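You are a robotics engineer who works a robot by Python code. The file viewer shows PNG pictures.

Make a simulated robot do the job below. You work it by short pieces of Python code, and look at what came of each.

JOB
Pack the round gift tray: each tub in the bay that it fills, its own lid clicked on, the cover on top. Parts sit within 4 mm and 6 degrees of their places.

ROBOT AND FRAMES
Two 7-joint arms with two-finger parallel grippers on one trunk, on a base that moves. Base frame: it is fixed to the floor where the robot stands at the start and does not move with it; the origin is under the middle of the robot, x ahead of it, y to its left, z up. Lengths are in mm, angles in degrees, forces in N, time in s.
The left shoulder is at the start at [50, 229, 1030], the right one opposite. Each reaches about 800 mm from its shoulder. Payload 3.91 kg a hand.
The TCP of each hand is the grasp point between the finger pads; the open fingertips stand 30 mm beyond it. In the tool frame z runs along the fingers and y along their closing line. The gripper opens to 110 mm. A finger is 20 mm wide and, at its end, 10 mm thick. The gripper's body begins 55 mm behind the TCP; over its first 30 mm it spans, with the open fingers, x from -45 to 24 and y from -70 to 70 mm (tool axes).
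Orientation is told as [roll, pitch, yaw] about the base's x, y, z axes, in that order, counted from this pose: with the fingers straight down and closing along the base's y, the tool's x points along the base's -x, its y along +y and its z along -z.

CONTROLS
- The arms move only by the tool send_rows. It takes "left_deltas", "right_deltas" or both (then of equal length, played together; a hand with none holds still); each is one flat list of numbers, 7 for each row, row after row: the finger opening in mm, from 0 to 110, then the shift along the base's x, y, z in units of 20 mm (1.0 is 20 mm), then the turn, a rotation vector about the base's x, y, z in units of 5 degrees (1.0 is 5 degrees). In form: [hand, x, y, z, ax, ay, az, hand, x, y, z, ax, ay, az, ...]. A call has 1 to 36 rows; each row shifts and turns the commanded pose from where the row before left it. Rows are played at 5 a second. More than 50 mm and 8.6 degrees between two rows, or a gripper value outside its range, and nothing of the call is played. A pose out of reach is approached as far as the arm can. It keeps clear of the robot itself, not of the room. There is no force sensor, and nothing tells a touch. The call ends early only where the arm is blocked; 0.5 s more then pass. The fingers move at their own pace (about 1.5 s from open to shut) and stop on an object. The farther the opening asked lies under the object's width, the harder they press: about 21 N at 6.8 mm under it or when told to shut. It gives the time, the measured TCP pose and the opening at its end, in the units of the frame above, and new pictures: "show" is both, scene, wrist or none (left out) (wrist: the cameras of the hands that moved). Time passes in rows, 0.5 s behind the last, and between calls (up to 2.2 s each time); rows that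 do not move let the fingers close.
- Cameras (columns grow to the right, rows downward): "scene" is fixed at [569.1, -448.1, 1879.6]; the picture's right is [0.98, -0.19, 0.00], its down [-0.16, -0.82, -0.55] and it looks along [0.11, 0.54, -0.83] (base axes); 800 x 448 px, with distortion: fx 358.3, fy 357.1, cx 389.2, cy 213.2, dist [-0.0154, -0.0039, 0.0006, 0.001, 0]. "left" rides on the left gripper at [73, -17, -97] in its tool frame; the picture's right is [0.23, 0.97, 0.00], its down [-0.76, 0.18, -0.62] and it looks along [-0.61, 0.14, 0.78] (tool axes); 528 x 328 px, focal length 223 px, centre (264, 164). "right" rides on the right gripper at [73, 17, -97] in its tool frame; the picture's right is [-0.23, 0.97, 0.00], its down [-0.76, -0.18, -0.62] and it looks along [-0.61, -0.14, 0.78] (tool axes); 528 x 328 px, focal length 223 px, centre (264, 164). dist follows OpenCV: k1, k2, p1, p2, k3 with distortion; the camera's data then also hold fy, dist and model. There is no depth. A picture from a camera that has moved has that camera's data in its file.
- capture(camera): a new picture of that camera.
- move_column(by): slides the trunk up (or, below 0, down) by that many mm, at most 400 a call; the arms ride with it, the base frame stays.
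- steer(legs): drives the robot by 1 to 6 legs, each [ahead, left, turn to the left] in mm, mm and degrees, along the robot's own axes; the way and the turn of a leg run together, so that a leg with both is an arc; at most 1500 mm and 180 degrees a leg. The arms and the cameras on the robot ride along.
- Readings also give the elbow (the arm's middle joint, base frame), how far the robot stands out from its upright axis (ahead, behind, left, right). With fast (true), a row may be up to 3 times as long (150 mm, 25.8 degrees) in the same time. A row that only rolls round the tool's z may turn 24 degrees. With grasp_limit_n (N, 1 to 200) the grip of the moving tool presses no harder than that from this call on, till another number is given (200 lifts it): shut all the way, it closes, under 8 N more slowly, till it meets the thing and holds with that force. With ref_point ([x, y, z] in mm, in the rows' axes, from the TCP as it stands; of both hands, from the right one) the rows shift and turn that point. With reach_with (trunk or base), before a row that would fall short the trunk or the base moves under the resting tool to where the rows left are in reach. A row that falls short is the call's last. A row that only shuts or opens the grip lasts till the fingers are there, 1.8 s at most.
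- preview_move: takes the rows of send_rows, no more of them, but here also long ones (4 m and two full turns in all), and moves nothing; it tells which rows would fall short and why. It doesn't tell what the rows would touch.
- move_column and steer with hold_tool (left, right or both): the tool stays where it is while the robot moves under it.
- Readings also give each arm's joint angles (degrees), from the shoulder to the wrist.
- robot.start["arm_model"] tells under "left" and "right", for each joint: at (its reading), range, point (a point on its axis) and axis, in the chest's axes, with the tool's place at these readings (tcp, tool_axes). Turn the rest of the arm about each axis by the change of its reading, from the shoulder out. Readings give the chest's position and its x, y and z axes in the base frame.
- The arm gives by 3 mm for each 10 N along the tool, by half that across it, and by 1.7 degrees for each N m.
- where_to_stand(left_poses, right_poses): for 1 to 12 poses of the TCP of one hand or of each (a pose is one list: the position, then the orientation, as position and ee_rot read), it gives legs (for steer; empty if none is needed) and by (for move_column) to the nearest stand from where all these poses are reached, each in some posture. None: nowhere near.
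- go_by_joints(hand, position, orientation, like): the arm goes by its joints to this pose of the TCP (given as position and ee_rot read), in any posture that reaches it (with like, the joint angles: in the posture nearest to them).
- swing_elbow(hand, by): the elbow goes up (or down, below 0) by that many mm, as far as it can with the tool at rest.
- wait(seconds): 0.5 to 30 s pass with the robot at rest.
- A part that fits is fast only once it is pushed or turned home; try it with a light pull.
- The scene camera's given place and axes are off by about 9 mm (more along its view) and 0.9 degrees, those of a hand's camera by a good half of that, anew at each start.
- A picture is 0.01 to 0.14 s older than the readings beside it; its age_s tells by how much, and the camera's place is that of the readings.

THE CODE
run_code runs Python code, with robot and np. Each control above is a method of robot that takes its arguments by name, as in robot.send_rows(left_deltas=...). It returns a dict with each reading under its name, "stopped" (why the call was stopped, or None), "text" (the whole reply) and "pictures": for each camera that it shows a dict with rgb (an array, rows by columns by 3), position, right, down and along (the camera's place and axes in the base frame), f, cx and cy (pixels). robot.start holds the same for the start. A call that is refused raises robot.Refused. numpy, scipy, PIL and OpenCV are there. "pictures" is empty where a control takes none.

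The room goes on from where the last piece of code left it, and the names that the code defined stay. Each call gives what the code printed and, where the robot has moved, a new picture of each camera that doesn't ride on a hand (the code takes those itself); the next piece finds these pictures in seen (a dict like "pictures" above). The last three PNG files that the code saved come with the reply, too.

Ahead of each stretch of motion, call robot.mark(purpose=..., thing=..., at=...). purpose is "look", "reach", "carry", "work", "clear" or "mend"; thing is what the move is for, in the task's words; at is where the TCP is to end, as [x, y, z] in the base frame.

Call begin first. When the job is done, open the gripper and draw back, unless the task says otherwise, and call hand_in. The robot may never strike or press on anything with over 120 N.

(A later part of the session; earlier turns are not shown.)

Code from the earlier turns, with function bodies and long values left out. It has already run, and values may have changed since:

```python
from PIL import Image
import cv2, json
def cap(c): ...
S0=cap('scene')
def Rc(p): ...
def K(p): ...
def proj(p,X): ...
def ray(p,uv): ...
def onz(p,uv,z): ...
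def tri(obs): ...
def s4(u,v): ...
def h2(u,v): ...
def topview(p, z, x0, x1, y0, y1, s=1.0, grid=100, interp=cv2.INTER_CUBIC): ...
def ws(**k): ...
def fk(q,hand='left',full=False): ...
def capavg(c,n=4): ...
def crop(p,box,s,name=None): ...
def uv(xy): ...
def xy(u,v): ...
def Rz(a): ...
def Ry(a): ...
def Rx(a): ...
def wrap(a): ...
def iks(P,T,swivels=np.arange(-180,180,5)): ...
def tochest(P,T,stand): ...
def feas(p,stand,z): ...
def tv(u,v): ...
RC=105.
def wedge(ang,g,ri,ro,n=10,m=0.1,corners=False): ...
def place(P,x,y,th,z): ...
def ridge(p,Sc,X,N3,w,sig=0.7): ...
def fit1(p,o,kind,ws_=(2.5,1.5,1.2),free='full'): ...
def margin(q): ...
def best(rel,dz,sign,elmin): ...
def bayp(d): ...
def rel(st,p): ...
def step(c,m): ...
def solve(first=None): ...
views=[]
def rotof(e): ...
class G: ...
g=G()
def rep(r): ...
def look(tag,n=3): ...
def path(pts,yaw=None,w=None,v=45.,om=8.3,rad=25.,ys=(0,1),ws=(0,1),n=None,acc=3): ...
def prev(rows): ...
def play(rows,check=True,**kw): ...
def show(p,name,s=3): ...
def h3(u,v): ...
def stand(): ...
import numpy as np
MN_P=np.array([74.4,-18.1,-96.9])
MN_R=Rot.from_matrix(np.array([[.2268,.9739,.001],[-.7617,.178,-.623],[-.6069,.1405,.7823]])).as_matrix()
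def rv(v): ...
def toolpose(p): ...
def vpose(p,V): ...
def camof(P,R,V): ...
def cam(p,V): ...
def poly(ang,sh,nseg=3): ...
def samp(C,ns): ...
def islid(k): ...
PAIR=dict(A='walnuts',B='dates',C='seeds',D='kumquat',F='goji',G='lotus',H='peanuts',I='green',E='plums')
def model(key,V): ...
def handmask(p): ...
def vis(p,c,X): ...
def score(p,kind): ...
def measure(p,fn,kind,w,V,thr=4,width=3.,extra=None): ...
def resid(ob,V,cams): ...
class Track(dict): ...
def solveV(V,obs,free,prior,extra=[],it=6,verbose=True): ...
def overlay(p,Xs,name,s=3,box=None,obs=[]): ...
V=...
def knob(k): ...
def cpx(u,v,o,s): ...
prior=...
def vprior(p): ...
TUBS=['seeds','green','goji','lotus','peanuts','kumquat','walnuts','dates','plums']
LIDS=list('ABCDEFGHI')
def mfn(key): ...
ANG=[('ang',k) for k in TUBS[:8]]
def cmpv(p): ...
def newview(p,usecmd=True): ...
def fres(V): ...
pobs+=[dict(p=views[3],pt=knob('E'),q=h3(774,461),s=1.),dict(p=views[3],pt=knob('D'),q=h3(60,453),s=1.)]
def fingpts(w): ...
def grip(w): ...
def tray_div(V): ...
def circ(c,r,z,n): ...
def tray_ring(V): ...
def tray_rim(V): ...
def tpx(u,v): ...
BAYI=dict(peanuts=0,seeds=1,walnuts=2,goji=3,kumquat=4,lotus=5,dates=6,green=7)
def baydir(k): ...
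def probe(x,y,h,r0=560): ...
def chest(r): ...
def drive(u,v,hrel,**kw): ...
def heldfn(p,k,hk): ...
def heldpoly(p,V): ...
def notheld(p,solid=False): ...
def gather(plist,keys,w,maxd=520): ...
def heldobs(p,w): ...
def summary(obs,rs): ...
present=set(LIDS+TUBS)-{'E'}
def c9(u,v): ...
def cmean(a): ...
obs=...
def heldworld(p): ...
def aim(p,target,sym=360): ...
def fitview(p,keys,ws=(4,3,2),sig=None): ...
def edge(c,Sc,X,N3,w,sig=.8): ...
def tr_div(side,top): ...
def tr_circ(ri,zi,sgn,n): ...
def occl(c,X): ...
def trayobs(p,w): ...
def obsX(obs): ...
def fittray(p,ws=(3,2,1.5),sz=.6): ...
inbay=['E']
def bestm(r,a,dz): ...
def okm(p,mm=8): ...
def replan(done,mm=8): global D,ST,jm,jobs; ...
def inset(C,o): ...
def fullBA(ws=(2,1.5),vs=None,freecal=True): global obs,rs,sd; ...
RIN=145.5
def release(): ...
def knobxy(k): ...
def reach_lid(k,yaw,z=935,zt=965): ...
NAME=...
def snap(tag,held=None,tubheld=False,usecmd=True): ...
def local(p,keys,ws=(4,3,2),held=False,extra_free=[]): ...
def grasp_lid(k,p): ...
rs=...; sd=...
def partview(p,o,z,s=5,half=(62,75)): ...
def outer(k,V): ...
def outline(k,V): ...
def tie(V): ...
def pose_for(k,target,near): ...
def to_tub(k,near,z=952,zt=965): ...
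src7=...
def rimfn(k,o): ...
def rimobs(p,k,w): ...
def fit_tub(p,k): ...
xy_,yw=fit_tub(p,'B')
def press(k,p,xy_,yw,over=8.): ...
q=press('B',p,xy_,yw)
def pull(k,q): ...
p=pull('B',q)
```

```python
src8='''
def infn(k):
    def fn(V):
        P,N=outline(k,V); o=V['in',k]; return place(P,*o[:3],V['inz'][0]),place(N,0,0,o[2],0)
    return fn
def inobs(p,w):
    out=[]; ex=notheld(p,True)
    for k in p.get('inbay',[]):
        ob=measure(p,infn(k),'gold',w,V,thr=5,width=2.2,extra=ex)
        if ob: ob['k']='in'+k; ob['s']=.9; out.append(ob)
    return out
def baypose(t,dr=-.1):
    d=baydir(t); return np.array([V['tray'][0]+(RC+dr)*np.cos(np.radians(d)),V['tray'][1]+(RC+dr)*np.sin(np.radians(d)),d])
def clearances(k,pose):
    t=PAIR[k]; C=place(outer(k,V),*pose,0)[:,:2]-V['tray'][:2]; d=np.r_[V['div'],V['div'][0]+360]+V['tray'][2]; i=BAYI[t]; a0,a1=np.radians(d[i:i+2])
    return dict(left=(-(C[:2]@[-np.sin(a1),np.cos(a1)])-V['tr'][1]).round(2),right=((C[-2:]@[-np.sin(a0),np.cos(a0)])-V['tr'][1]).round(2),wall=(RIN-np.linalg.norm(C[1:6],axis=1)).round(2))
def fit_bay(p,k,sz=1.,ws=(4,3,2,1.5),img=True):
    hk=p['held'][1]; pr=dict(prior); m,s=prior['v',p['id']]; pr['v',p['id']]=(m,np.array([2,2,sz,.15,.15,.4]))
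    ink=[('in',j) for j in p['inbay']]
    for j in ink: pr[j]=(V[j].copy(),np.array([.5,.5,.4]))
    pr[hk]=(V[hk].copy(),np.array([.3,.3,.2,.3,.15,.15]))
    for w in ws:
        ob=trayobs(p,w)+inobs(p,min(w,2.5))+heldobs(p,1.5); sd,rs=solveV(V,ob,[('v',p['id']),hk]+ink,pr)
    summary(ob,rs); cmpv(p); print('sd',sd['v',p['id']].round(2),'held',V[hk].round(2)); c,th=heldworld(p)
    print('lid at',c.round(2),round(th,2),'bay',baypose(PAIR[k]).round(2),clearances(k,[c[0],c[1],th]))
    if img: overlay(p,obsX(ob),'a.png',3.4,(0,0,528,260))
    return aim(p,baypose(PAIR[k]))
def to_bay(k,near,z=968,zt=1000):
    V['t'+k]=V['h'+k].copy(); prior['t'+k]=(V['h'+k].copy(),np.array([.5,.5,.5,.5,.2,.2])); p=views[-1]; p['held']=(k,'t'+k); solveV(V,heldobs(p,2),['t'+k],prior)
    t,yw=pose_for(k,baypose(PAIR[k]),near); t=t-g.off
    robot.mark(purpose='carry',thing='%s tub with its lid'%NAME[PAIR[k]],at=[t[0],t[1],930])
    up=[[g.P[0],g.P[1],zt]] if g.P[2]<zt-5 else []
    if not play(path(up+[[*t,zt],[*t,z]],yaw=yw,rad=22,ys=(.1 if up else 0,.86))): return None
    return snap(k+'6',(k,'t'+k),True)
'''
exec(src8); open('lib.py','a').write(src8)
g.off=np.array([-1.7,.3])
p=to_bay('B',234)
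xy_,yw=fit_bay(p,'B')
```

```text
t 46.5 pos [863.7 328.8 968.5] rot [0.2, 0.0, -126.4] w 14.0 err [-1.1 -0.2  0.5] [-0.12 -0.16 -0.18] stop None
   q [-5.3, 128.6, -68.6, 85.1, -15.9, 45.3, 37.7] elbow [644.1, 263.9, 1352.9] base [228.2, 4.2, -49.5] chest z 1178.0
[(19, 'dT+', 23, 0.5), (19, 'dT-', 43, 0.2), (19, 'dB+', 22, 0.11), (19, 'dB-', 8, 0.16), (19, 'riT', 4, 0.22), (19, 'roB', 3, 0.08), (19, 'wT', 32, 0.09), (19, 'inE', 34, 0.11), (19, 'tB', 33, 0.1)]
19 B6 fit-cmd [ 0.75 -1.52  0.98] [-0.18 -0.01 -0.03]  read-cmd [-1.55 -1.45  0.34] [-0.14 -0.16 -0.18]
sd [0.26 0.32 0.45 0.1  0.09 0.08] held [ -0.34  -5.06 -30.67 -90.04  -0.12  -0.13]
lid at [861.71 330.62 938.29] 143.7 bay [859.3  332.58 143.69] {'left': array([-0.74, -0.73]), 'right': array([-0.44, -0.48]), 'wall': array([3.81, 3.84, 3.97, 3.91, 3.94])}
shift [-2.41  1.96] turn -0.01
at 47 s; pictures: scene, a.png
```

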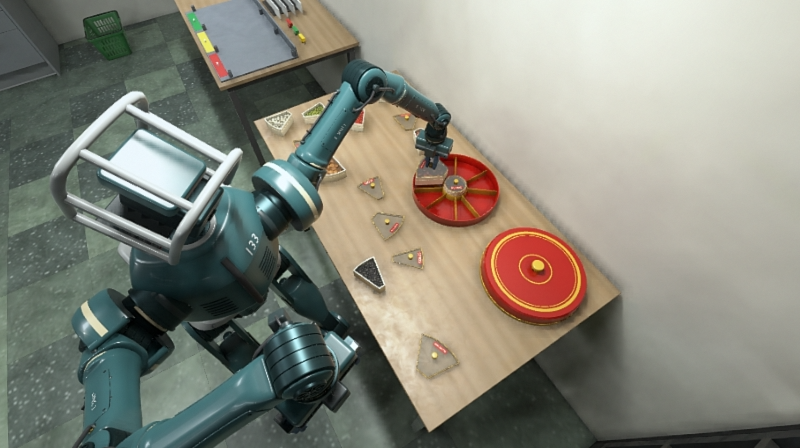

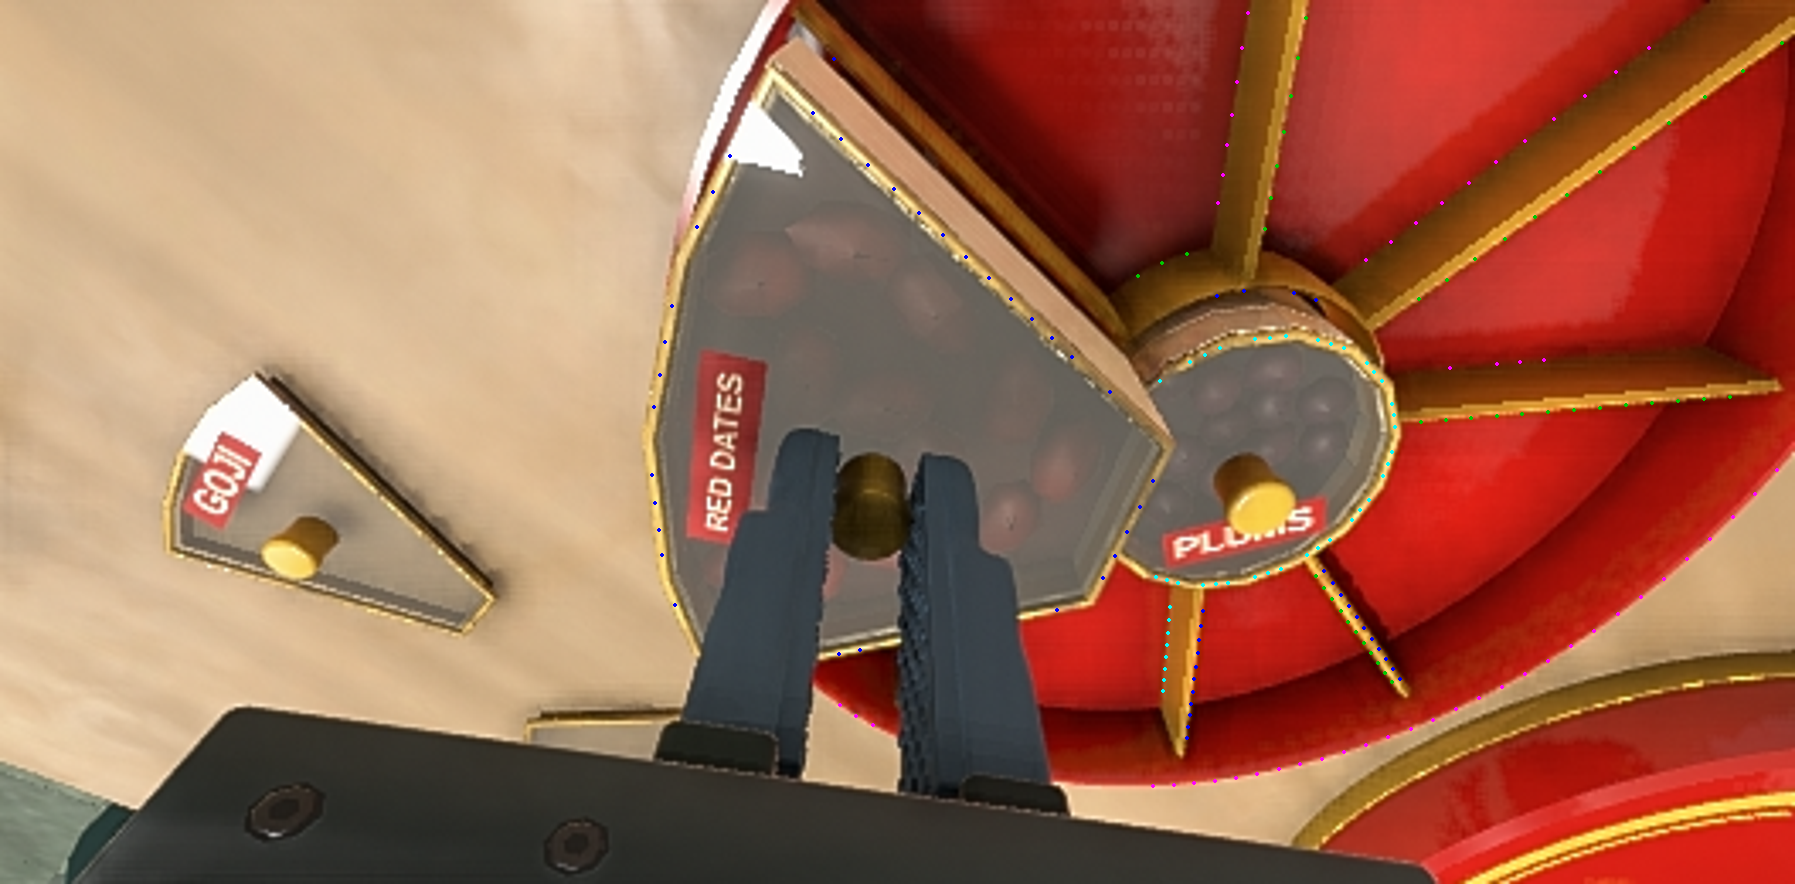

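```python
prior['inz']=(np.array([899.5]),1.)
def fullBA(ws=(2,1.5),vs=None,freecal=True):
    global obs,rs,sd
    vs=views if vs is None else vs
    ink=[('in',j) for j in inbay]; hks=sorted({p['held'][1] for p in vs if p.get('held')})
    pr=dict(prior)
    for j in ink: pr[j]=(V[j].copy(),np.array([2,2,2.]))
    fr=(['mount','scene','knob','lid','tub','shape','tr','div','inz','fing','rad']+ANG if freecal else [])+['tray']+hks+ink+LIDS+TUBS+[('v',p['id']) for p in vs]
    for w in ws:
        obs=gather([S0]+vs,LIDS+TUBS,w,520)+sum([heldobs(p,2) for p in vs if p.get('held') and (not p.get('tubheld') or p['held'][1][0]=='t')],[])+sum([trayobs(p,w+.5)+inobs(p,w) for p in [S0]+vs if not p.get('notray')],[])
        sd,rs=solveV(V,obs+pobs,fr,pr,[fres,tie],it=3)
    if freecal:
        for k in fr[:9]: print(k,V[k].round(2),sd[k].round(2))
    print('tray',V['tray'].round(2))
def lastsum(n): summary([o for o in obs if o['p'].get('id',0)>=n],[r for o,r in zip(obs,rs) if o['p'].get('id',0)>=n])
fullBA((2.5,1.5)); lastsum(19)
for q in views[11:]: cmpv(q)
xy_,yw=fit_bay(p,'B',ws=(2,1.5))
```

```text
mount [ 7.45  5.57  0.13 -0.09  0.24 -0.36] [0.29 0.23 0.44 0.05 0.04 0.04]
scene [-3.02 -6.13 -8.51 -0.32  0.1   0.25] [1.81 1.36 1.73 0.09 0.09 0.05]
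knob [ -3.58 873.07] [0.45 0.63]
lid [  1.17  51.24 146.56 858.75] [0.13 1.   1.   0.44]
tub [  1.81  50.34 145.67 891.91] [0.14 1.   1.   0.46]
shape [2.310e+00 4.431e+01 1.447e+02 3.000e-02] [0.16 0.26 0.24 0.12]
tr [879.84   1.44  39.9   42.62 149.26 890.31 855.75 851.87] [0.53 0.07 0.15 0.18 0.28 0.52 0.56 0.54]
div [-151.56 -104.78  -71.78  -18.23   21.83   71.99  115.38  171.91] [0.09 0.11 0.11 0.09 0.09 0.11 0.1  0.1 ]
inz [899.92] [0.72]
tray [943.77 270.44  -0.  ]
[(19, 'D', 4, 0.13), (19, 'F', 42, 0.18), (19, 'tB', 35, 0.1), (19, 'dT+', 23, 0.25), (19, 'dT-', 43, 0.21), (19, 'dB+', 22, 0.22), (19, 'dB-', 8, 0.41), (19, 'riT', 4, 0.78), (19, 'roB', 3, 0.41), (19, 'wT', 32, 0.09), (19, 'inE', 34, 0.07)]
11 E11 fit-cmd [-0.62  1.16 -0.12] [-0.08  0.25 -0.17]  read-cmd [-0.58  1.05  0.18] [-0.22  0.35 -0.27]
12 E12 fit-cmd [-1.12  1.09 -0.34] [-0.07  0.17 -0.17]  read-cmd [-2.04  1.22 -0.41] [-0.2   0.33 -0.32]
13 E13 fit-cmd [-2.19  0.35  3.85] [-0.05  0.06 -0.15]  read-cmd [-3.85 -0.16  4.52] [-0.1   0.11 -0.32]
14 B1 fit-cmd [-2.45 -1.21 -0.72] [0.19 0.17 0.05]  read-cmd [-2.58 -1.56  0.33] [ 0.22  0.17 -0.14]
15 B2 fit-cmd [-0.91 -0.38  0.16] [ 0.06  0.05 -0.03]  read-cmd [-2.15 -0.89  0.26] [ 0.18  0.18 -0.16]
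16 B3 fit-cmd [-2.23 -0.69 -1.24] [0.14 0.09 0.29]  read-cmd [-3.31 -0.22 -1.68] [0.18 0.07 0.13]
17 B4 fit-cmd [-2.17 -0.64  6.86] [-0.03  0.04  0.22]  read-cmd [-3.17 -0.19  6.9 ] [0.   0.07 0.1 ]
18 B5 fit-cmd [-1.3  -0.58 -0.04] [-0.14  0.08  0.16]  read-cmd [-2.83 -0.98  0.62] [-0.34  0.18  0.06]
19 B6 fit-cmd [ 0.32 -0.65  2.32] [-0.04  0.06 -0.12]  read-cmd [-1.55 -1.45  0.34] [-0.14 -0.16 -0.18]
[(19, 'dT+', 23, 0.4), (19, 'dT-', 43, 0.21), (19, 'dB+', 22, 0.1), (19, 'dB-', 8, 0.1), (19, 'roB', 3, 0.1), (19, 'wT', 32, 0.09), (19, 'inE', 34, 0.1), (19, 'tB', 33, 0.1)]
19 B6 fit-cmd [ 0.33 -1.2   1.18] [-0.17 -0.05 -0.05]  read-cmd [-1.55 -1.45  0.34] [-0.14 -0.16 -0.18]
sd [0.27 0.36 0.45 0.1  0.09 0.08] held [ -0.56  -5.01 -30.79 -90.02  -0.12  -0.12]
lid at [861.49 331.1  938.38] 143.71 bay [859.29 332.63 143.64] {'left': array([-0.32, -0.4 ]), 'right': array([-0.42, -0.55]), 'wall': array([3.61, 3.53, 3.57, 3.44, 3.43])}
shift [-2.2   1.52] turn -0.06
at 47 s; pictures: a.png
```

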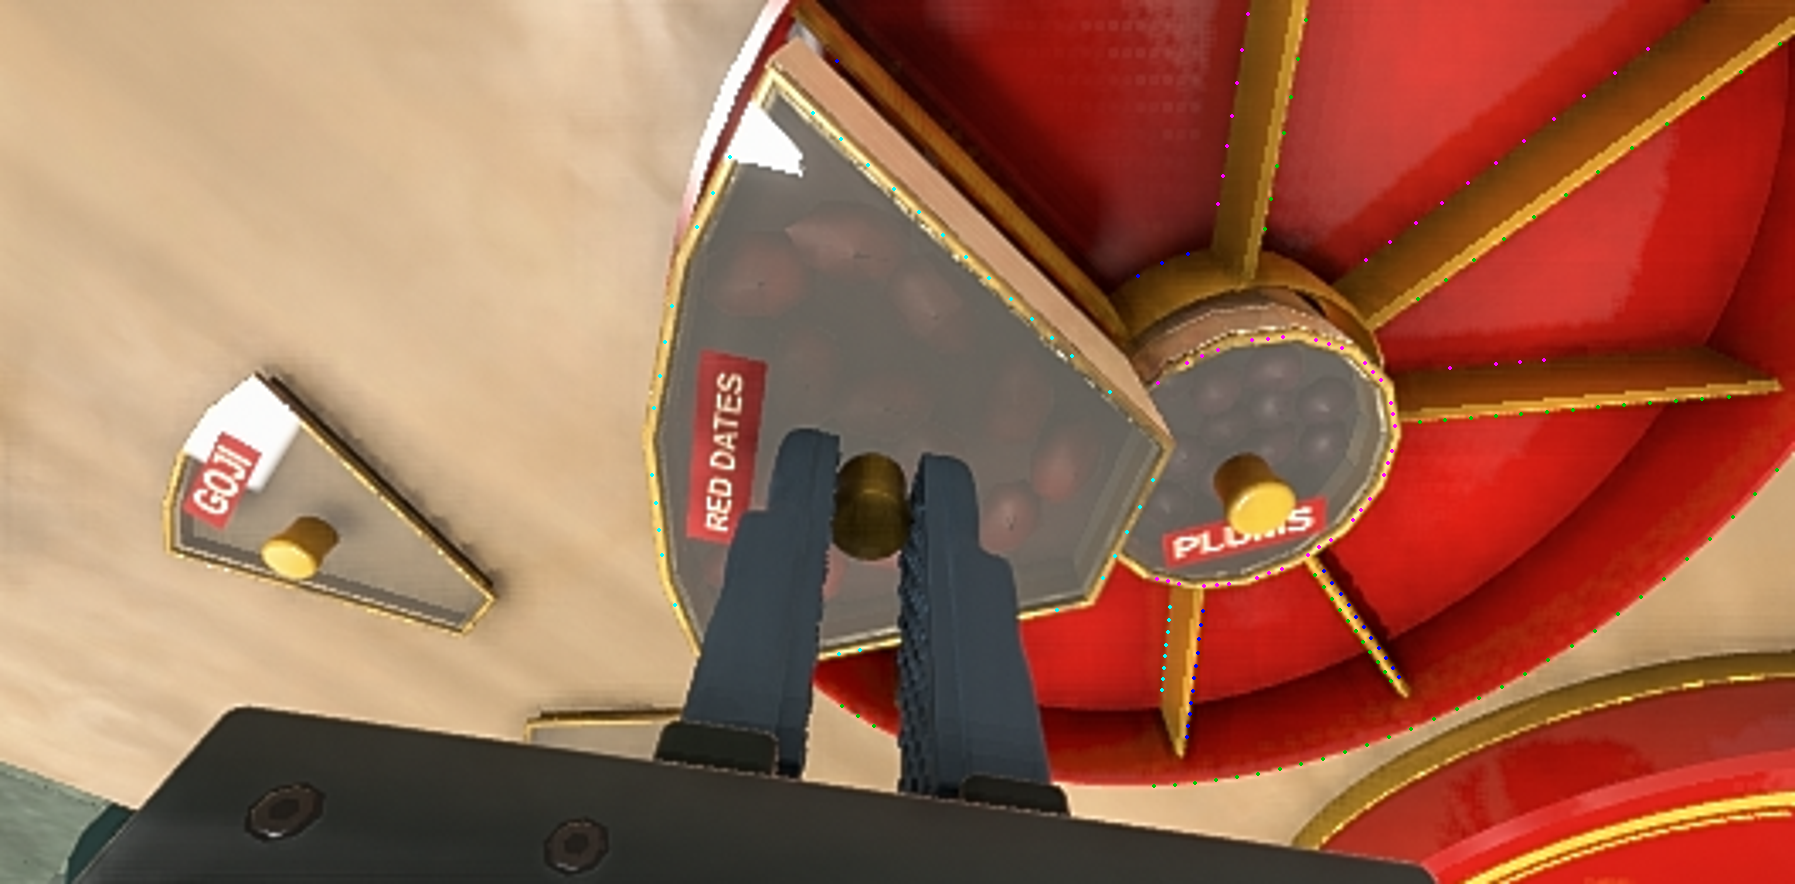

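```python
def camof(P,R,V):
    m=V['mount']; Rm=rv(m[3:])@MN_R@R.T; i=V['intr']
    return dict(position=P+R@(MN_P+m[:3]),right=Rm[0],down=Rm[1],along=Rm[2],f=222.9+i[0],fy=222.9+i[0]+i[3],cx=264.+i[1],cy=164.+i[2])
V['intr']=np.zeros(4); prior['intr']=(0,np.array([2,2,2,1.]))
W=dict(V); pr=dict(prior); pr['v',19]=(prior['v',19][0],np.array([3,3,.5,.1,.1,.15]))
sd_,_=solveV(W,gather([p],['F','D'],2),[('v',19)],pr); print('by lid F',(vpose(p,W)[0]-p['cP']).round(2),sd_['v',19].round(2))
W=dict(V); sd_,_=solveV(W,trayobs(p,2),[('v',19)],pr); print('by tray',(vpose(p,W)[0]-p['cP']).round(2),sd_['v',19].round(2))
W=dict(V); ink=[('in','E')]; pr=dict(prior); pr['in','E']=(V['in','E'].copy(),2)
fr=['intr','mount','scene','knob','lid','tub','shape','tr','div','inz','fing','rad']+ANG+['tray','hE','hB','tB']+ink+LIDS+TUBS+[('v',q['id']) for q in views]
c0_=sum(np.log1p(r**2).sum() for r in solveV(dict(V),obs+pobs,fr[1:],pr,[fres,tie],it=4)[1])
sd_,r_=solveV(W,obs+pobs,fr,pr,[fres,tie],it=5); print(c0_,sum(np.log1p(r**2).sum() for r in r_))
for k in fr[:8]: print(k,W[k].round(2),sd_[k].round(2))
print((vpose(p,W)[0]-p['cP']).round(2))
```

```text
by lid F [-1.99 -1.04  0.69] [0.57 0.6  0.42 0.1  0.08 0.14]
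by tray [ 0.28 -1.46  0.89] [0.23 0.33 0.33 0.08 0.07 0.07]
395.3829016181266 390.3111975736132
intr [-0.16 -0.61 -0.35  0.49] [0.5  0.24 0.6  0.33]
mount [ 7.54  5.17  0.47 -0.07  0.29 -0.38] [0.48 0.28 0.56 0.11 0.05 0.04]
scene [-2.3  -5.87 -8.02 -0.3   0.14  0.25] [1.85 1.38 1.76 0.09 0.09 0.05]
knob [ -3.53 873.09] [0.44 0.64]
lid [  1.17  51.24 146.56 858.76] [0.13 1.   1.   0.47]
tub [  1.8   50.34 145.67 891.88] [0.14 1.   1.   0.47]
shape [2.3100e+00 4.4350e+01 1.4474e+02 7.0000e-02] [0.16 0.26 0.24 0.13]
tr [879.88   1.44  39.88  42.61 149.3  890.3  855.92 851.96] [0.54 0.07 0.15 0.18 0.29 0.53 0.58 0.58]
[ 0.32 -0.43  2.38]
at 47 s; pictures: none, as the robot has not moved
```

```python
S1=capavg('scene',4)
def shift(A,B,box):
    a=A['rgb'][box[1]:box[3],box[0]:box[2]].astype(np.float32); b=B['rgb'][box[1]:box[3],box[0]:box[2]].astype(np.float32)
    f=lambda I:cv2.GaussianBlur((I[...,0]-I[...,1])/(I.sum(2)+30),(0,0),.8)
    M=np.eye(2,3,dtype=np.float32); cc,M=cv2.findTransformECC(f(a),f(b),M,cv2.MOTION_TRANSLATION,(3,100,1e-6),None,1)
    c=cam(S0,V); u=np.array([(box[0]+box[2])/2,(box[1]+box[3])/2]); return M[:,2].round(2),(onz(c,u+M[:,2],880)-onz(c,u,880))[0,:2].round(2),round(cc,4)
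print('tray right',shift(S0,S1,(470,165,505,215))); print('tray front',shift(S0,S1,(430,200,490,228))); print('cover',shift(S0,S1,(478,225,592,328)))
```

```text
tray right (array([-0.73,  0.13], dtype=float32), array([-2.71, -0.06]), 0.9975)
tray front (array([-0.65,  0.27], dtype=float32), array([-2.45, -0.63]), 0.9721)
cover (array([ 0.  , -0.02], dtype=float32), array([0.03, 0.05]), 0.9994)
at 47 s; pictures: none, as the robot has not moved
```

```python
src9='''
def tkof(p): return p.get('tk',('tray',0))
def tr_div(side,top,tk):
    def fn(V):
        t=V[tk]; s=V['tr']; a=np.radians(V['div']+t[2])[:,None]; r=np.linspace(54,134,13)[None]
        N=np.c_[(-np.sin(a)+0*r).ravel(),(np.cos(a)+0*r).ravel(),np.zeros(104)]*side
        return np.c_[(t[0]+r*np.cos(a)).ravel(),(t[1]+r*np.sin(a)).ravel(),np.full(104,s[0] if top else s[6])]+N*s[1],N
    return fn
def tr_circ(ri,zi,sgn,n,tk):
    def fn(V):
        X,N=circ(V[tk],V['tr'][ri],V['tr'][zi],n); return X,N*sgn
    return fn
def inworld(k,tk,V):
    o=V['in',k]; t=V[tk]; return np.r_[Rz(t[2])[:2,:2]@o[:2]+t[:2],o[2]+t[2]]
def totray(pose,tk): t=V[tk]; return np.r_[Rz(-t[2])[:2,:2]@(np.array(pose[:2])-t[:2]),pose[2]-t[2]]
def infn(k,tk):
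    def fn(V):
        P,N=outline(k,V); o=inworld(k,tk,V); return place(P,*o,V['inz'][0]),place(N,0,0,o[2],0)
    return fn
from scipy.spatial import ConvexHull
def occl(c,X,p):
    tk=tkof(p); t=V[tk]; s=V['tr']; hid=np.zeros(len(X),bool); d=c['position']-X; d=d/d[:,2:]
    h=np.arange(1.5,62,.75); Q=X[:,None]+d[:,None]*h[None,:,None]; q=Q[...,:2]-t[:2]; r=np.linalg.norm(q,axis=2); z=Q[...,2]
    if X[0,2]<s[5]-2: hid|=((r>s[4]-5.5)&(z<s[5]+3)&(r<s[4]-.2)).any(1)
    if X[0,2]<s[0]-5:
        own=np.abs(np.linalg.norm(X[:,:2]-t[:2],axis=1)-(s[2]+s[3])/2)<4
        hid|=((r>s[2]-2)&(r<s[3]+2)&(z<s[0]+3)).any(1)&~own
        a0=np.degrees(np.arctan2(X[:,1]-t[1],X[:,0]-t[0]))
        for a in V['div']+t[2]:
            e=np.array([np.cos(np.radians(a)),np.sin(np.radians(a))]); al=q@e; ac=q@[-e[1],e[0]]
            hid|=((al>s[3])&(al<s[4])&(np.abs(ac)<4)&(z<s[0]+3)).any(1)&((np.abs(wrap(a0-a))>4)|own)
    for k in p.get('inbay',[]):
        o=inworld(k,tk,V)
        if X[0,2]<V['inz'][0]-2:
            E=ConvexHull(place(outer(k,V),*o,0)[:,:2]).equations; hid|=(((Q[...,:2]@E[:,:2].T+E[:,2]).max(2)<1.8)&(z<V['inz'][0]+1)).any(1)
        kc=place(np.array([[0 if k=='E' else -4,0]]),*o,0)[0,:2]; hid|=((np.linalg.norm(Q[...,:2]-kc,axis=2)<11)&(z<V['inz'][0]+17)).any(1)
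    return hid
def trayobs(p,w):
    c=cam(p,V); I=p['rgb'].astype(float); gold=I[...,1]-I[...,2]; red=I[...,0]-1.3*I[...,1]; out=[]; ex=notheld(p,True) if 'id' in p else None; tk=tkof(p)
    L=[('dT+',tr_div(1,1,tk),gold,-1),('dT-',tr_div(-1,1,tk),gold,-1),('dB+',tr_div(1,0,tk),gold,1),('dB-',tr_div(-1,0,tk),gold,1),
       ('riT',tr_circ(2,0,-1,40,tk),gold,-1),('roT',tr_circ(3,0,1,40,tk),gold,-1),('riB',tr_circ(2,6,-1,40,tk),gold,1),('roB',tr_circ(3,6,1,40,tk),gold,1),('wT',tr_circ(4,5,1,120,tk),red,-1),('wB',tr_circ(4,7,1,120,tk),red,1)]
    for nm,fn,Sc,face in L:
        X,N=fn(V); d=c['position']-X; f=(d*N).sum(1)/d[:,2]
        ok=vis(p,c,X)&((f<.01) if face<0 else (f>.12))
        if ex is not None: ok&=ex(c,X)
        if nm[:2]=='ro': ok&=np.abs(wrap(np.degrees(np.arctan2(N[:,1],N[:,0]))[:,None]-V['div']-V[tk][2])).min(1)>8
        if ok.sum()<3: continue
        if nm!='wB': ok&=~occl(c,X,p)
        if ok.sum()<3: continue
        q,n,st=edge(c,Sc,X[ok],N[ok],w); gd=st>15
        if gd.sum()>=3: out.append(dict(p=p,fn=fn,idx=np.where(ok)[0][gd],q=q[gd],n=n[gd],k=nm,s=(.7 if face<0 else 1.) if 'id' in p else 1.2))
    return out
def inobs(p,w):
    out=[]; ex0=notheld(p,True); ex=lambda c,X:(~occl(c,X,p))&(ex0(c,X) if ex0 else True)
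    for k in p.get('inbay',[]):
        ob=measure(p,infn(k,tkof(p)),'gold',w,V,thr=5,width=2.2,extra=ex)
        if ob: ob['k']='in'+k; ob['s']=.9; out.append(ob)
    return out
TKS=[('tray',0)]
def newepoch():
    tk=('tray',len(TKS)); V[tk]=V[TKS[-1]].copy(); prior[tk]=(V[tk].copy(),np.array([2,2,.7])); TKS.append(tk); return tk
def baydir(k):
    d=np.r_[V['div'],V['div'][0]+360]; i=BAYI[k]; return (d[i]+d[i+1])/2+V[TKS[-1]][2]
def baypose(t,dr=-.1):
    d=baydir(t); T=V[TKS[-1]]; return np.array([T[0]+(RC+dr)*np.cos(np.radians(d)),T[1]+(RC+dr)*np.sin(np.radians(d)),d])
def clearances(k,pose):
    t=PAIR[k]; T=V[TKS[-1]]; C=place(outer(k,V),*pose,0)[:,:2]-T[:2]; d=np.r_[V['div'],V['div'][0]+360]+T[2]; i=BAYI[t]; a0,a1=np.radians(d[i:i+2])
    return dict(left=(-(C[:2]@[-np.sin(a1),np.cos(a1)])-V['tr'][1]).round(2),right=((C[-2:]@[-np.sin(a0),np.cos(a0)])-V['tr'][1]).round(2),wall=(RIN-np.linalg.norm(C[1:6],axis=1)).round(2))
def snap(tag,held=None,tubheld=False,usecmd=True):
    p=look(tag); newview(p,usecmd); p['present']=set(present); p['held']=held; p['tubheld']=tubheld; p['inbay']=list(inbay); p['tk']=TKS[-1]
    m,s=prior['v',p['id']]; prior['v',p['id']]=(m,np.maximum(s,[.9,.9,.6,.11,.11,.15])); return p
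def fit_bay(p,k,sz=1.,ws=(4,3,2,1.5),img=True):
    hk=p['held'][1]; pr=dict(prior); m,s=prior['v',p['id']]; pr['v',p['id']]=(m,np.array([1.2,1.2,sz,.15,.15,.25])); tk=tkof(p)
    ink=[('in',j) for j in p['inbay']]
    for j in ink: pr[j]=(V[j].copy(),np.array([.5,.5,.4]))
    pr[hk]=(V[hk].copy(),np.array([.3,.3,.2,.3,.15,.15]))
    for w in ws:
        ob=trayobs(p,w)+inobs(p,min(w,2.5))+heldobs(p,1.5); sd,rs=solveV(V,ob,[('v',p['id']),hk,tk]+ink,pr)
    summary(ob,rs); cmpv(p); print('tray',V[tk].round(2),'held',V[hk].round(2)); c,th=heldworld(p)
    print('lid at',c.round(2),round(th,2),'bay',baypose(PAIR[k]).round(2),clearances(k,[c[0],c[1],th]))
    if img: overlay(p,obsX(ob),'a.png',3.4,(0,0,528,260))
    return aim(p,baypose(PAIR[k]))
def fullBA(ws=(2,1.5),vs=None,freecal=True):
    global obs,rs,sd
    vs=views if vs is None else vs
    ink=[('in',j) for j in inbay]; hks=sorted({p['held'][1] for p in vs if p.get('held')})
    pr=dict(prior)
    for j in ink: pr[j]=(V[j].copy(),np.array([2,2,2.]))
    fr=(['mount','scene','knob','lid','tub','shape','tr','div','inz','fing','rad']+ANG if freecal else [])+TKS+hks+ink+LIDS+TUBS+[('v',p['id']) for p in vs]
    for w in ws:
        obs=gather([S0]+vs,LIDS+TUBS,w,520)+sum([heldobs(p,2) for p in vs if p.get('held') and (not p.get('tubheld') or p['held'][1][0]=='t')],[])+sum([trayobs(p,w+.5)+inobs(p,w) for p in [S0]+vs if not p.get('notray')],[])
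        sd,rs=solveV(V,obs+pobs,fr,pr,[fres,tie],it=3)
    if freecal:
        for k in fr[:9]: print(k,V[k].round(2),sd[k].round(2))
    print('tray',[V[t].round(2).tolist() for t in TKS])
'''
exec(src9); open('lib.py','a').write(src9)
V['tray',0]=V['tray'].copy(); prior['tray',0]=prior['tray']
V['in','E']=totray(V['in','E'],('tray',0))
views[13]['tk']=newepoch(); tk=newepoch(); V[tk][0]-=2.2
for q in views[14:]: q['tk']=tk
V['v',19][0]-=2.2
fullBA((2.5,1.5)); lastsum(19)
for q in views[11:]: cmpv(q)
xy_,yw=fit_bay(p,'B',ws=(2,1.5))
```

```text
mount [ 7.27  5.37  0.09 -0.09  0.23 -0.36] [0.3  0.23 0.44 0.05 0.04 0.04]
scene [-3.66 -6.   -8.07 -0.32  0.06  0.26] [1.81 1.36 1.73 0.09 0.09 0.05]
knob [ -3.57 873.08] [0.44 0.63]
lid [  1.17  51.24 146.56 858.75] [0.13 1.   1.   0.44]
tub [  1.8   50.34 145.67 891.95] [0.14 1.   1.   0.46]
shape [ 2.3200e+00  4.4370e+01  1.4474e+02 -1.0000e-02] [0.16 0.26 0.24 0.12]
tr [880.07   1.44  39.9   42.54 149.5  890.16 855.98 851.7 ] [0.54 0.07 0.15 0.18 0.29 0.53 0.57 0.55]
div [-151.5  -104.63  -71.66  -18.2    21.83   72.01  115.43  171.96] [0.1  0.11 0.12 0.09 0.09 0.11 0.1  0.1 ]
inz [899.65] [0.72]
tray [[944.32, 270.51, 0.0], [942.96, 269.77, -0.25], [941.92, 271.35, -0.19]]
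[(19, 'D', 4, 0.29), (19, 'F', 42, 0.11), (19, 'tB', 35, 0.11), (19, 'dT+', 24, 0.2), (19, 'dT-', 43, 0.2), (19, 'dB+', 22, 0.09), (19, 'dB-', 9, 0.09), (19, 'riT', 7, 0.16), (19, 'roB', 3, 0.11), (19, 'wT', 32, 0.09), (19, 'inE', 34, 0.09)]
11 E11 fit-cmd [-0.23  1.17  0.04] [-0.1   0.27 -0.14]  read-cmd [-0.58  1.05  0.18] [-0.22  0.35 -0.27]
12 E12 fit-cmd [-0.72  1.11 -0.23] [-0.09  0.2  -0.13]  read-cmd [-2.04  1.22 -0.41] [-0.2   0.33 -0.32]
13 E13 fit-cmd [-3.1  -0.28  3.89] [-0.11  0.1  -0.35]  read-cmd [-3.85 -0.16  4.52] [-0.1   0.11 -0.32]
14 B1 fit-cmd [-2.44 -1.37 -0.6 ] [0.23 0.13 0.08]  read-cmd [-2.58 -1.56  0.33] [ 0.22  0.17 -0.14]
15 B2 fit-cmd [-0.97 -0.35  0.3 ] [0.08 0.04 0.01]  read-cmd [-2.15 -0.89  0.26] [ 0.18  0.18 -0.16]
16 B3 fit-cmd [-2.31 -0.67 -1.17] [0.14 0.07 0.28]  read-cmd [-3.31 -0.22 -1.68] [0.18 0.07 0.13]
17 B4 fit-cmd [-2.21 -0.59  6.93] [-0.03  0.03  0.22]  read-cmd [-3.17 -0.19  6.9 ] [0.   0.07 0.1 ]
18 B5 fit-cmd [-1.35 -0.56  0.04] [-0.14  0.06  0.15]  read-cmd [-2.83 -0.98  0.62] [-0.34  0.18  0.06]
19 B6 fit-cmd [-0.98 -0.64  1.3 ] [-0.1   0.02 -0.14]  read-cmd [-1.55 -1.45  0.34] [-0.14 -0.16 -0.18]
[(19, 'dT+', 24, 0.2), (19, 'dT-', 43, 0.2), (19, 'dB+', 22, 0.09), (19, 'dB-', 9, 0.09), (19, 'riT', 7, 0.22), (19, 'roB', 3, 0.12), (19, 'wT', 32, 0.09), (19, 'inE', 34, 0.09), (19, 'tB', 33, 0.1)]
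19 B6 fit-cmd [-0.27 -0.88  1.03] [-0.13 -0.03 -0.04]  read-cmd [-1.55 -1.45  0.34] [-0.14 -0.16 -0.18]
tray [ 9.4280e+02  2.7128e+02 -1.1000e-01] held [ -0.39  -5.17 -30.78 -90.01  -0.12  -0.12]
lid at [860.65 331.39 938.24] 143.72 bay [858.38 333.55 143.59] {'left': array([-0.88, -1.09]), 'right': array([-0.14, -0.39]), 'wall': array([3.8 , 3.83, 3.97, 3.91, 3.94])}
shift [-2.28  2.16] turn -0.14
at 47 s; pictures: a.png
```

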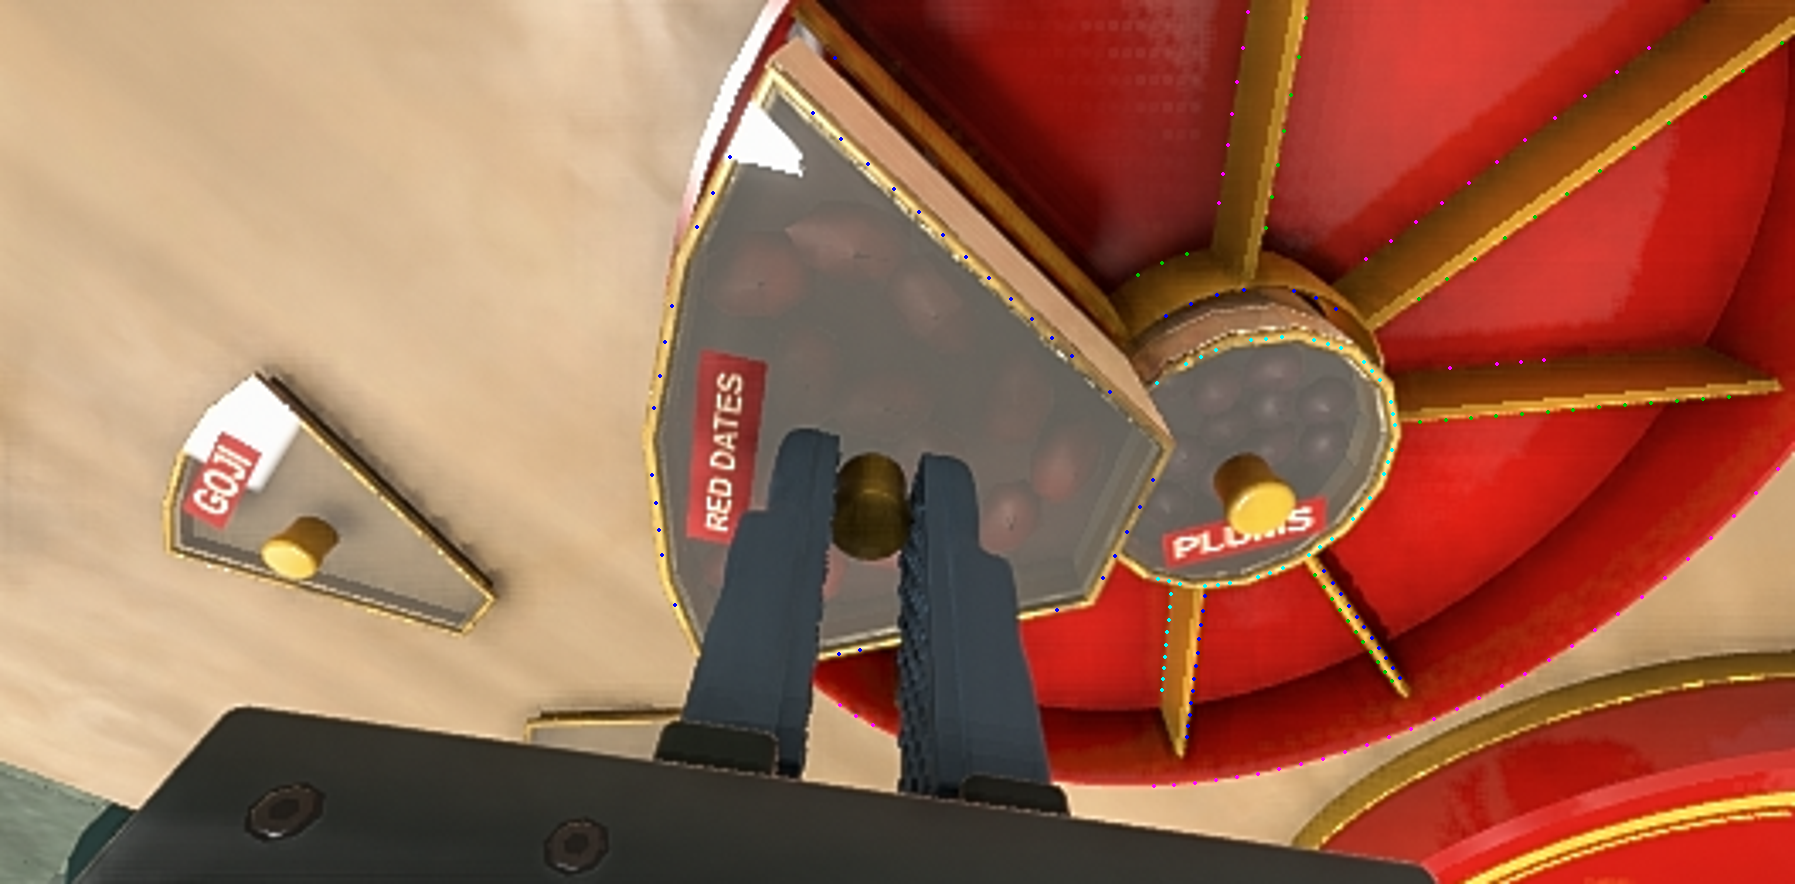

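```python
def lower_check(k,p,xy_,yw,gap=3.5):
    c,_=heldworld(p); dz=(V['tr'][0]+gap+43.3)-c[2]
    play(path([[*xy_,g.P[2]-3],[*xy_,g.P[2]+dz]],yaw=yw,v=5,rad=2,ys=(0,.5),acc=1))
    q=snap(k+'7',(k,'t'+k),True); V['v',q['id']]=np.r_[(vpose(p,V)[0]-p['cP'])+q['cP']-toolpose(q)[0],V['v',q['id']][3:]]
    return (q,)+tuple(fit_bay(q,k,ws=(3,2,1.5)))
p,xy_,yw=lower_check('B',p,xy_,yw)
```

```text
t 47.6 pos [858.8 330.8 955.8] rot [0.2, 0.0, -126.4] w 14.0 err [-3.8 -0.3 -0.8] [-0.12 -0.16 -0.04] stop None
   q [-5.4, 127.4, -69.1, 85.4, -16.1, 43.7, 37.5] elbow [647.4, 263.4, 1348.5] base [228.2, 4.2, -49.5] chest z 1178.0
[(20, 'dT+', 24, 0.21), (20, 'dT-', 40, 0.29), (20, 'dB+', 23, 0.11), (20, 'dB-', 8, 0.01), (20, 'riT', 8, 0.1), (20, 'roB', 3, 0.08), (20, 'wT', 29, 0.1), (20, 'inE', 38, 0.1), (20, 'tB', 35, 0.11)]
20 B7 fit-cmd [-1.04 -0.81 -0.51] [-0.08 -0.03 -0.01]  read-cmd [-3.39 -1.31 -0.83] [-0.16 -0.17 -0.09]
tray [ 9.4290e+02  2.7124e+02 -2.1000e-01] held [ -0.35  -5.14 -30.79 -90.02  -0.12  -0.11]
lid at [857.6  333.6  925.32] 143.61 bay [858.59 333.65 143.49] {'left': array([0.75, 0.56]), 'right': array([1.88, 1.67]), 'wall': array([0.25, 0.01, 0.09, 0.21, 0.62])}
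shift [0.98 0.04] turn -0.12
at 48 s; pictures: scene, a.png
```

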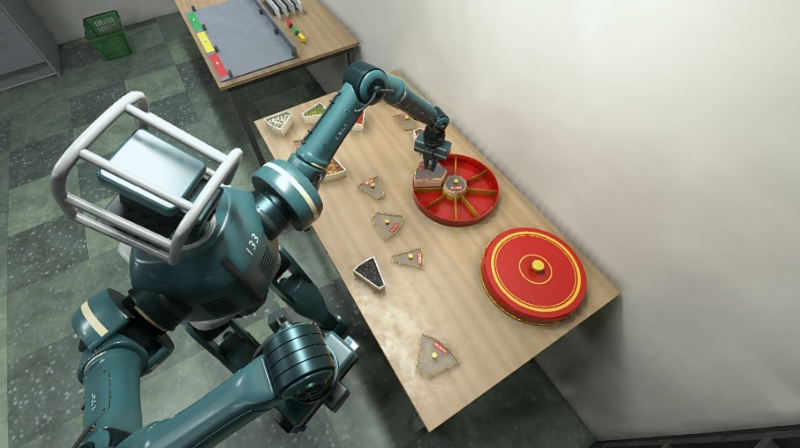

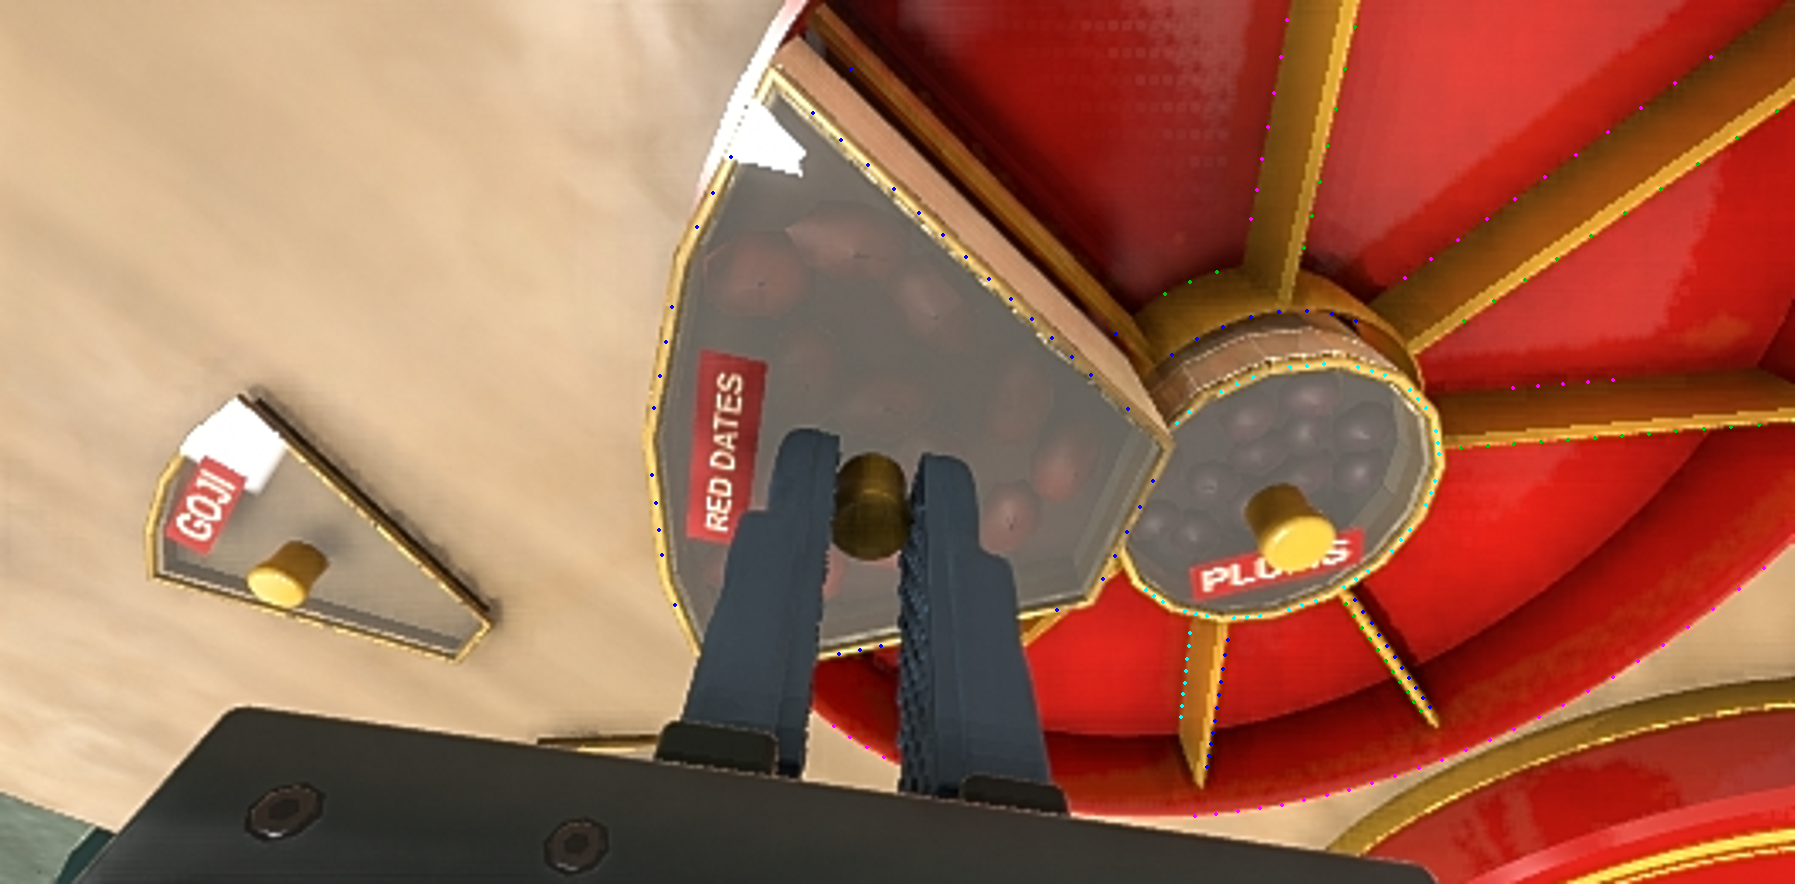

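```python
def insert(k,p,xy_,yw,over=1.2):
    c,_=heldworld(p); dz=V['inz'][0]-over-c[2]
    robot.mark(purpose='carry',thing='%s tub with its lid'%NAME[PAIR[k]],at=[xy_[0],xy_[1],V['inz'][0]-V['t'+k][2]])
    play(path([[*xy_,g.P[2]-1.5],[*xy_,g.P[2]+dz]],yaw=yw,v=5,rad=1,ys=(0,.3),acc=2))
    newepoch(); q=snap(k+'8',(k,'t'+k),True); V['v',q['id']]=np.r_[(vpose(p,V)[0]-p['cP'])+q['cP']-toolpose(q)[0],V['v',q['id']][3:]]
    fit_bay(q,k,sz=3,ws=(4,3,2,1.5)); return q
p=insert('B',p,xy_,yw)
```

```text
t 49.3 pos [859.8 332.4 931.4] rot [0.1, 0.0, -126.4] w 14.0 err [-3.7  1.2  1.6] [-0.06 -0.08  0.08] stop None
   q [-7.2, 124.0, -68.0, 84.3, -16.8, 41.2, 38.1] elbow [653.9, 266.9, 1333.5] base [228.2, 4.2, -49.5] chest z 1178.1
[(21, 'dT+', 24, 0.3), (21, 'dT-', 32, 0.2), (21, 'dB+', 23, 0.1), (21, 'dB-', 7, 0.2), (21, 'riT', 8, 0.2), (21, 'wT', 17, 0.1), (21, 'inE', 45, 0.1), (21, 'tB', 37, 0.1)]
21 B8 fit-cmd [-1.08 -0.52  1.26] [-0.01 -0.02  0.04]  read-cmd [-3.22 -0.85  1.61] [-0.08 -0.13  0.1 ]
tray [ 9.4234e+02  2.7174e+02 -2.8000e-01] held [ -0.41  -5.26 -30.84 -89.94  -0.13  -0.09]
lid at [858.49 334.09 900.18] 143.62 bay [858.11 334.27 143.41] {'left': array([0.88, 0.55]), 'right': array([0.79, 0.42]), 'wall': array([1.69, 1.36, 1.27, 1.14, 1.27])}
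shift [-0.39  0.16] turn -0.21
at 49 s; pictures: scene, a.png
```

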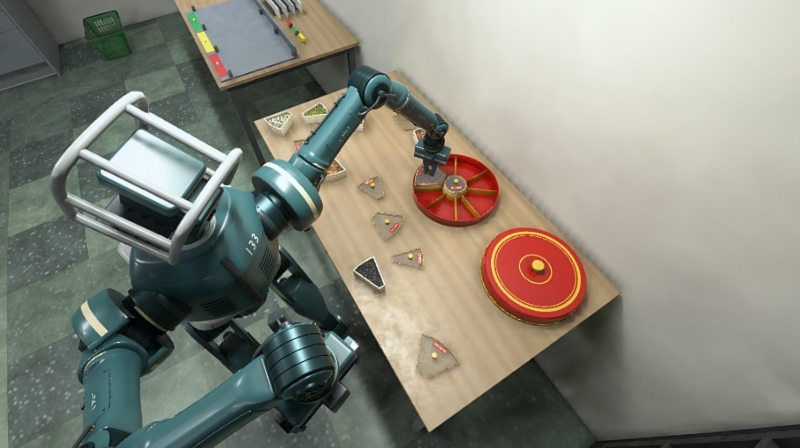

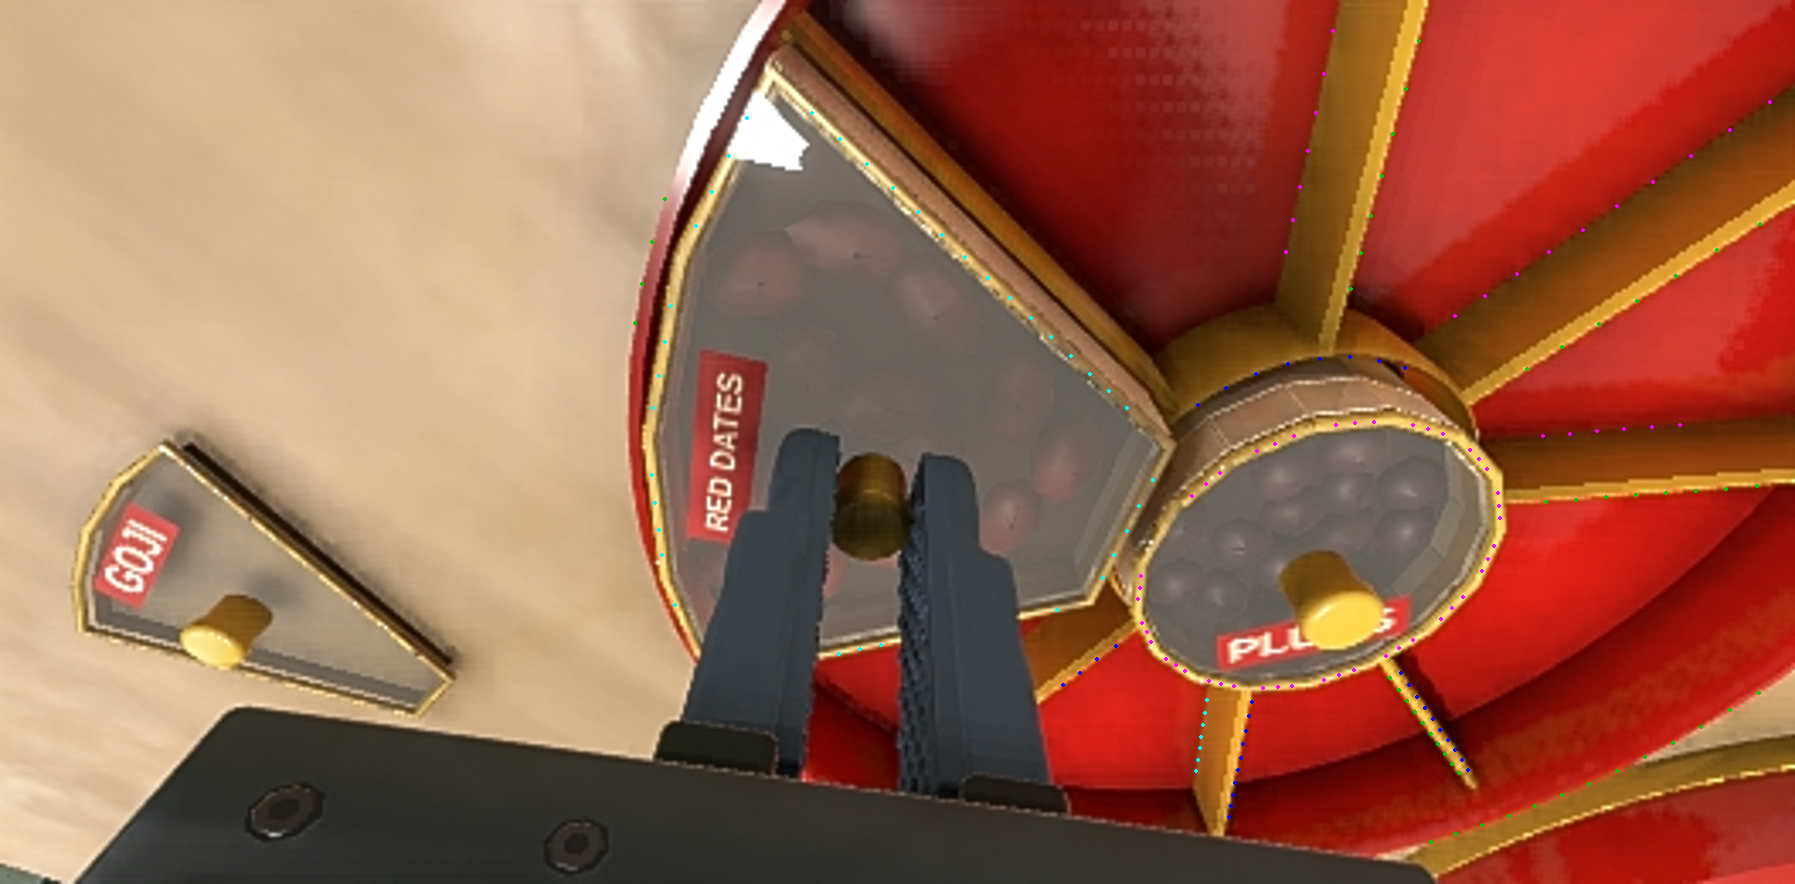

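```python
def settle(k,p):
    c,th=heldworld(p); V['in',k]=totray([c[0],c[1],th],TKS[-1]); inbay.append(k); V['tray']=V[TKS[-1]].copy()
settle('B',p)
replan(inbay,7)
for k in sorted(present): 
    c,h=chest(g.r); print(k,uv(V[k]).round(),V[k].round(1),np.round(rel([*uv(c),h-19.8],uv(V[k]))).ravel())
```

```text
cost 4984.7869873046875
(('A','walnuts'),(([218,-74,-69]),([475,-3])),(([190,-120,-40]),([332,80])),(([256,-210,-40]),([587,31])))
(('G','lotus'),(([256,-210,-40]),([512,111])),(([256,-150,-40]),([589,118])),(([256,-150,-40]),([567,44])))
(('I','green'),(([256,120,-40]),([574,75])),(([256,120,-40]),([395,85])),(([256,120,-40]),([536,5])))
(('F','goji'),(([256,120,-40]),([336,11])),(([256,120,-40]),([430,62])),(([272,60,-78]),([589,63])))
(('C','seeds'),(([272,60,-78]),([333,24])),(([272,60,-78]),([266,-0])),(([272,60,-78]),([492,52])))
(('H','peanuts'),(([272,300,-78]),([526,82])),(([272,300,-78]),([526,65])),(([272,300,-78]),([567,31])))
(('D','kumquat'),(([272,300,-78]),([414,16])),(([272,300,-78]),([582,100])),(([272,-90,-85]),([573,95])))
('cover',([272,-90,-85]))
A [ 598. -491.] [ 728.8 -259.3   39.8] [475.  -3.]
C [ 701. -212.] [730.8  38.2  -9.7] [304.  35.]
D [704. -65.] [684.1 176.8 -46.1] [255.  63.]
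F [736. 100.] [658.2 343.4 111.7] [318.  95.]
G [609. 417.] [ 431.6  598.4 -157.8] [483. 140.]
H [1031.  340.] [855.1 668.8  88.1] [694. 102.]
I [911. 592.] [656.8 866.  121.2] [782. 123.]
goji [840. 424.] [ 647.   684.1 -123.5] [606. 119.]
green [721. 542.] [495.2 754.3  17. ] [641. 134.]
kumquat [1047.  515.] [810.6 839.5 -78.6] [815. 112.]
lotus [565. 569.] [ 338.8  727.2 -139.5] [619. 148.]
peanuts [1019.  178.] [898.1 512.7 -65.6] [609.  90.]
seeds [ 561. -202.] [5.958e+02 2.000e-01 1.164e+02] [197.  14.]
walnuts [628. 238.] [510.3 437.  -91.3] [330. 126.]
at 49 s; pictures: none, as the robot has not moved
```

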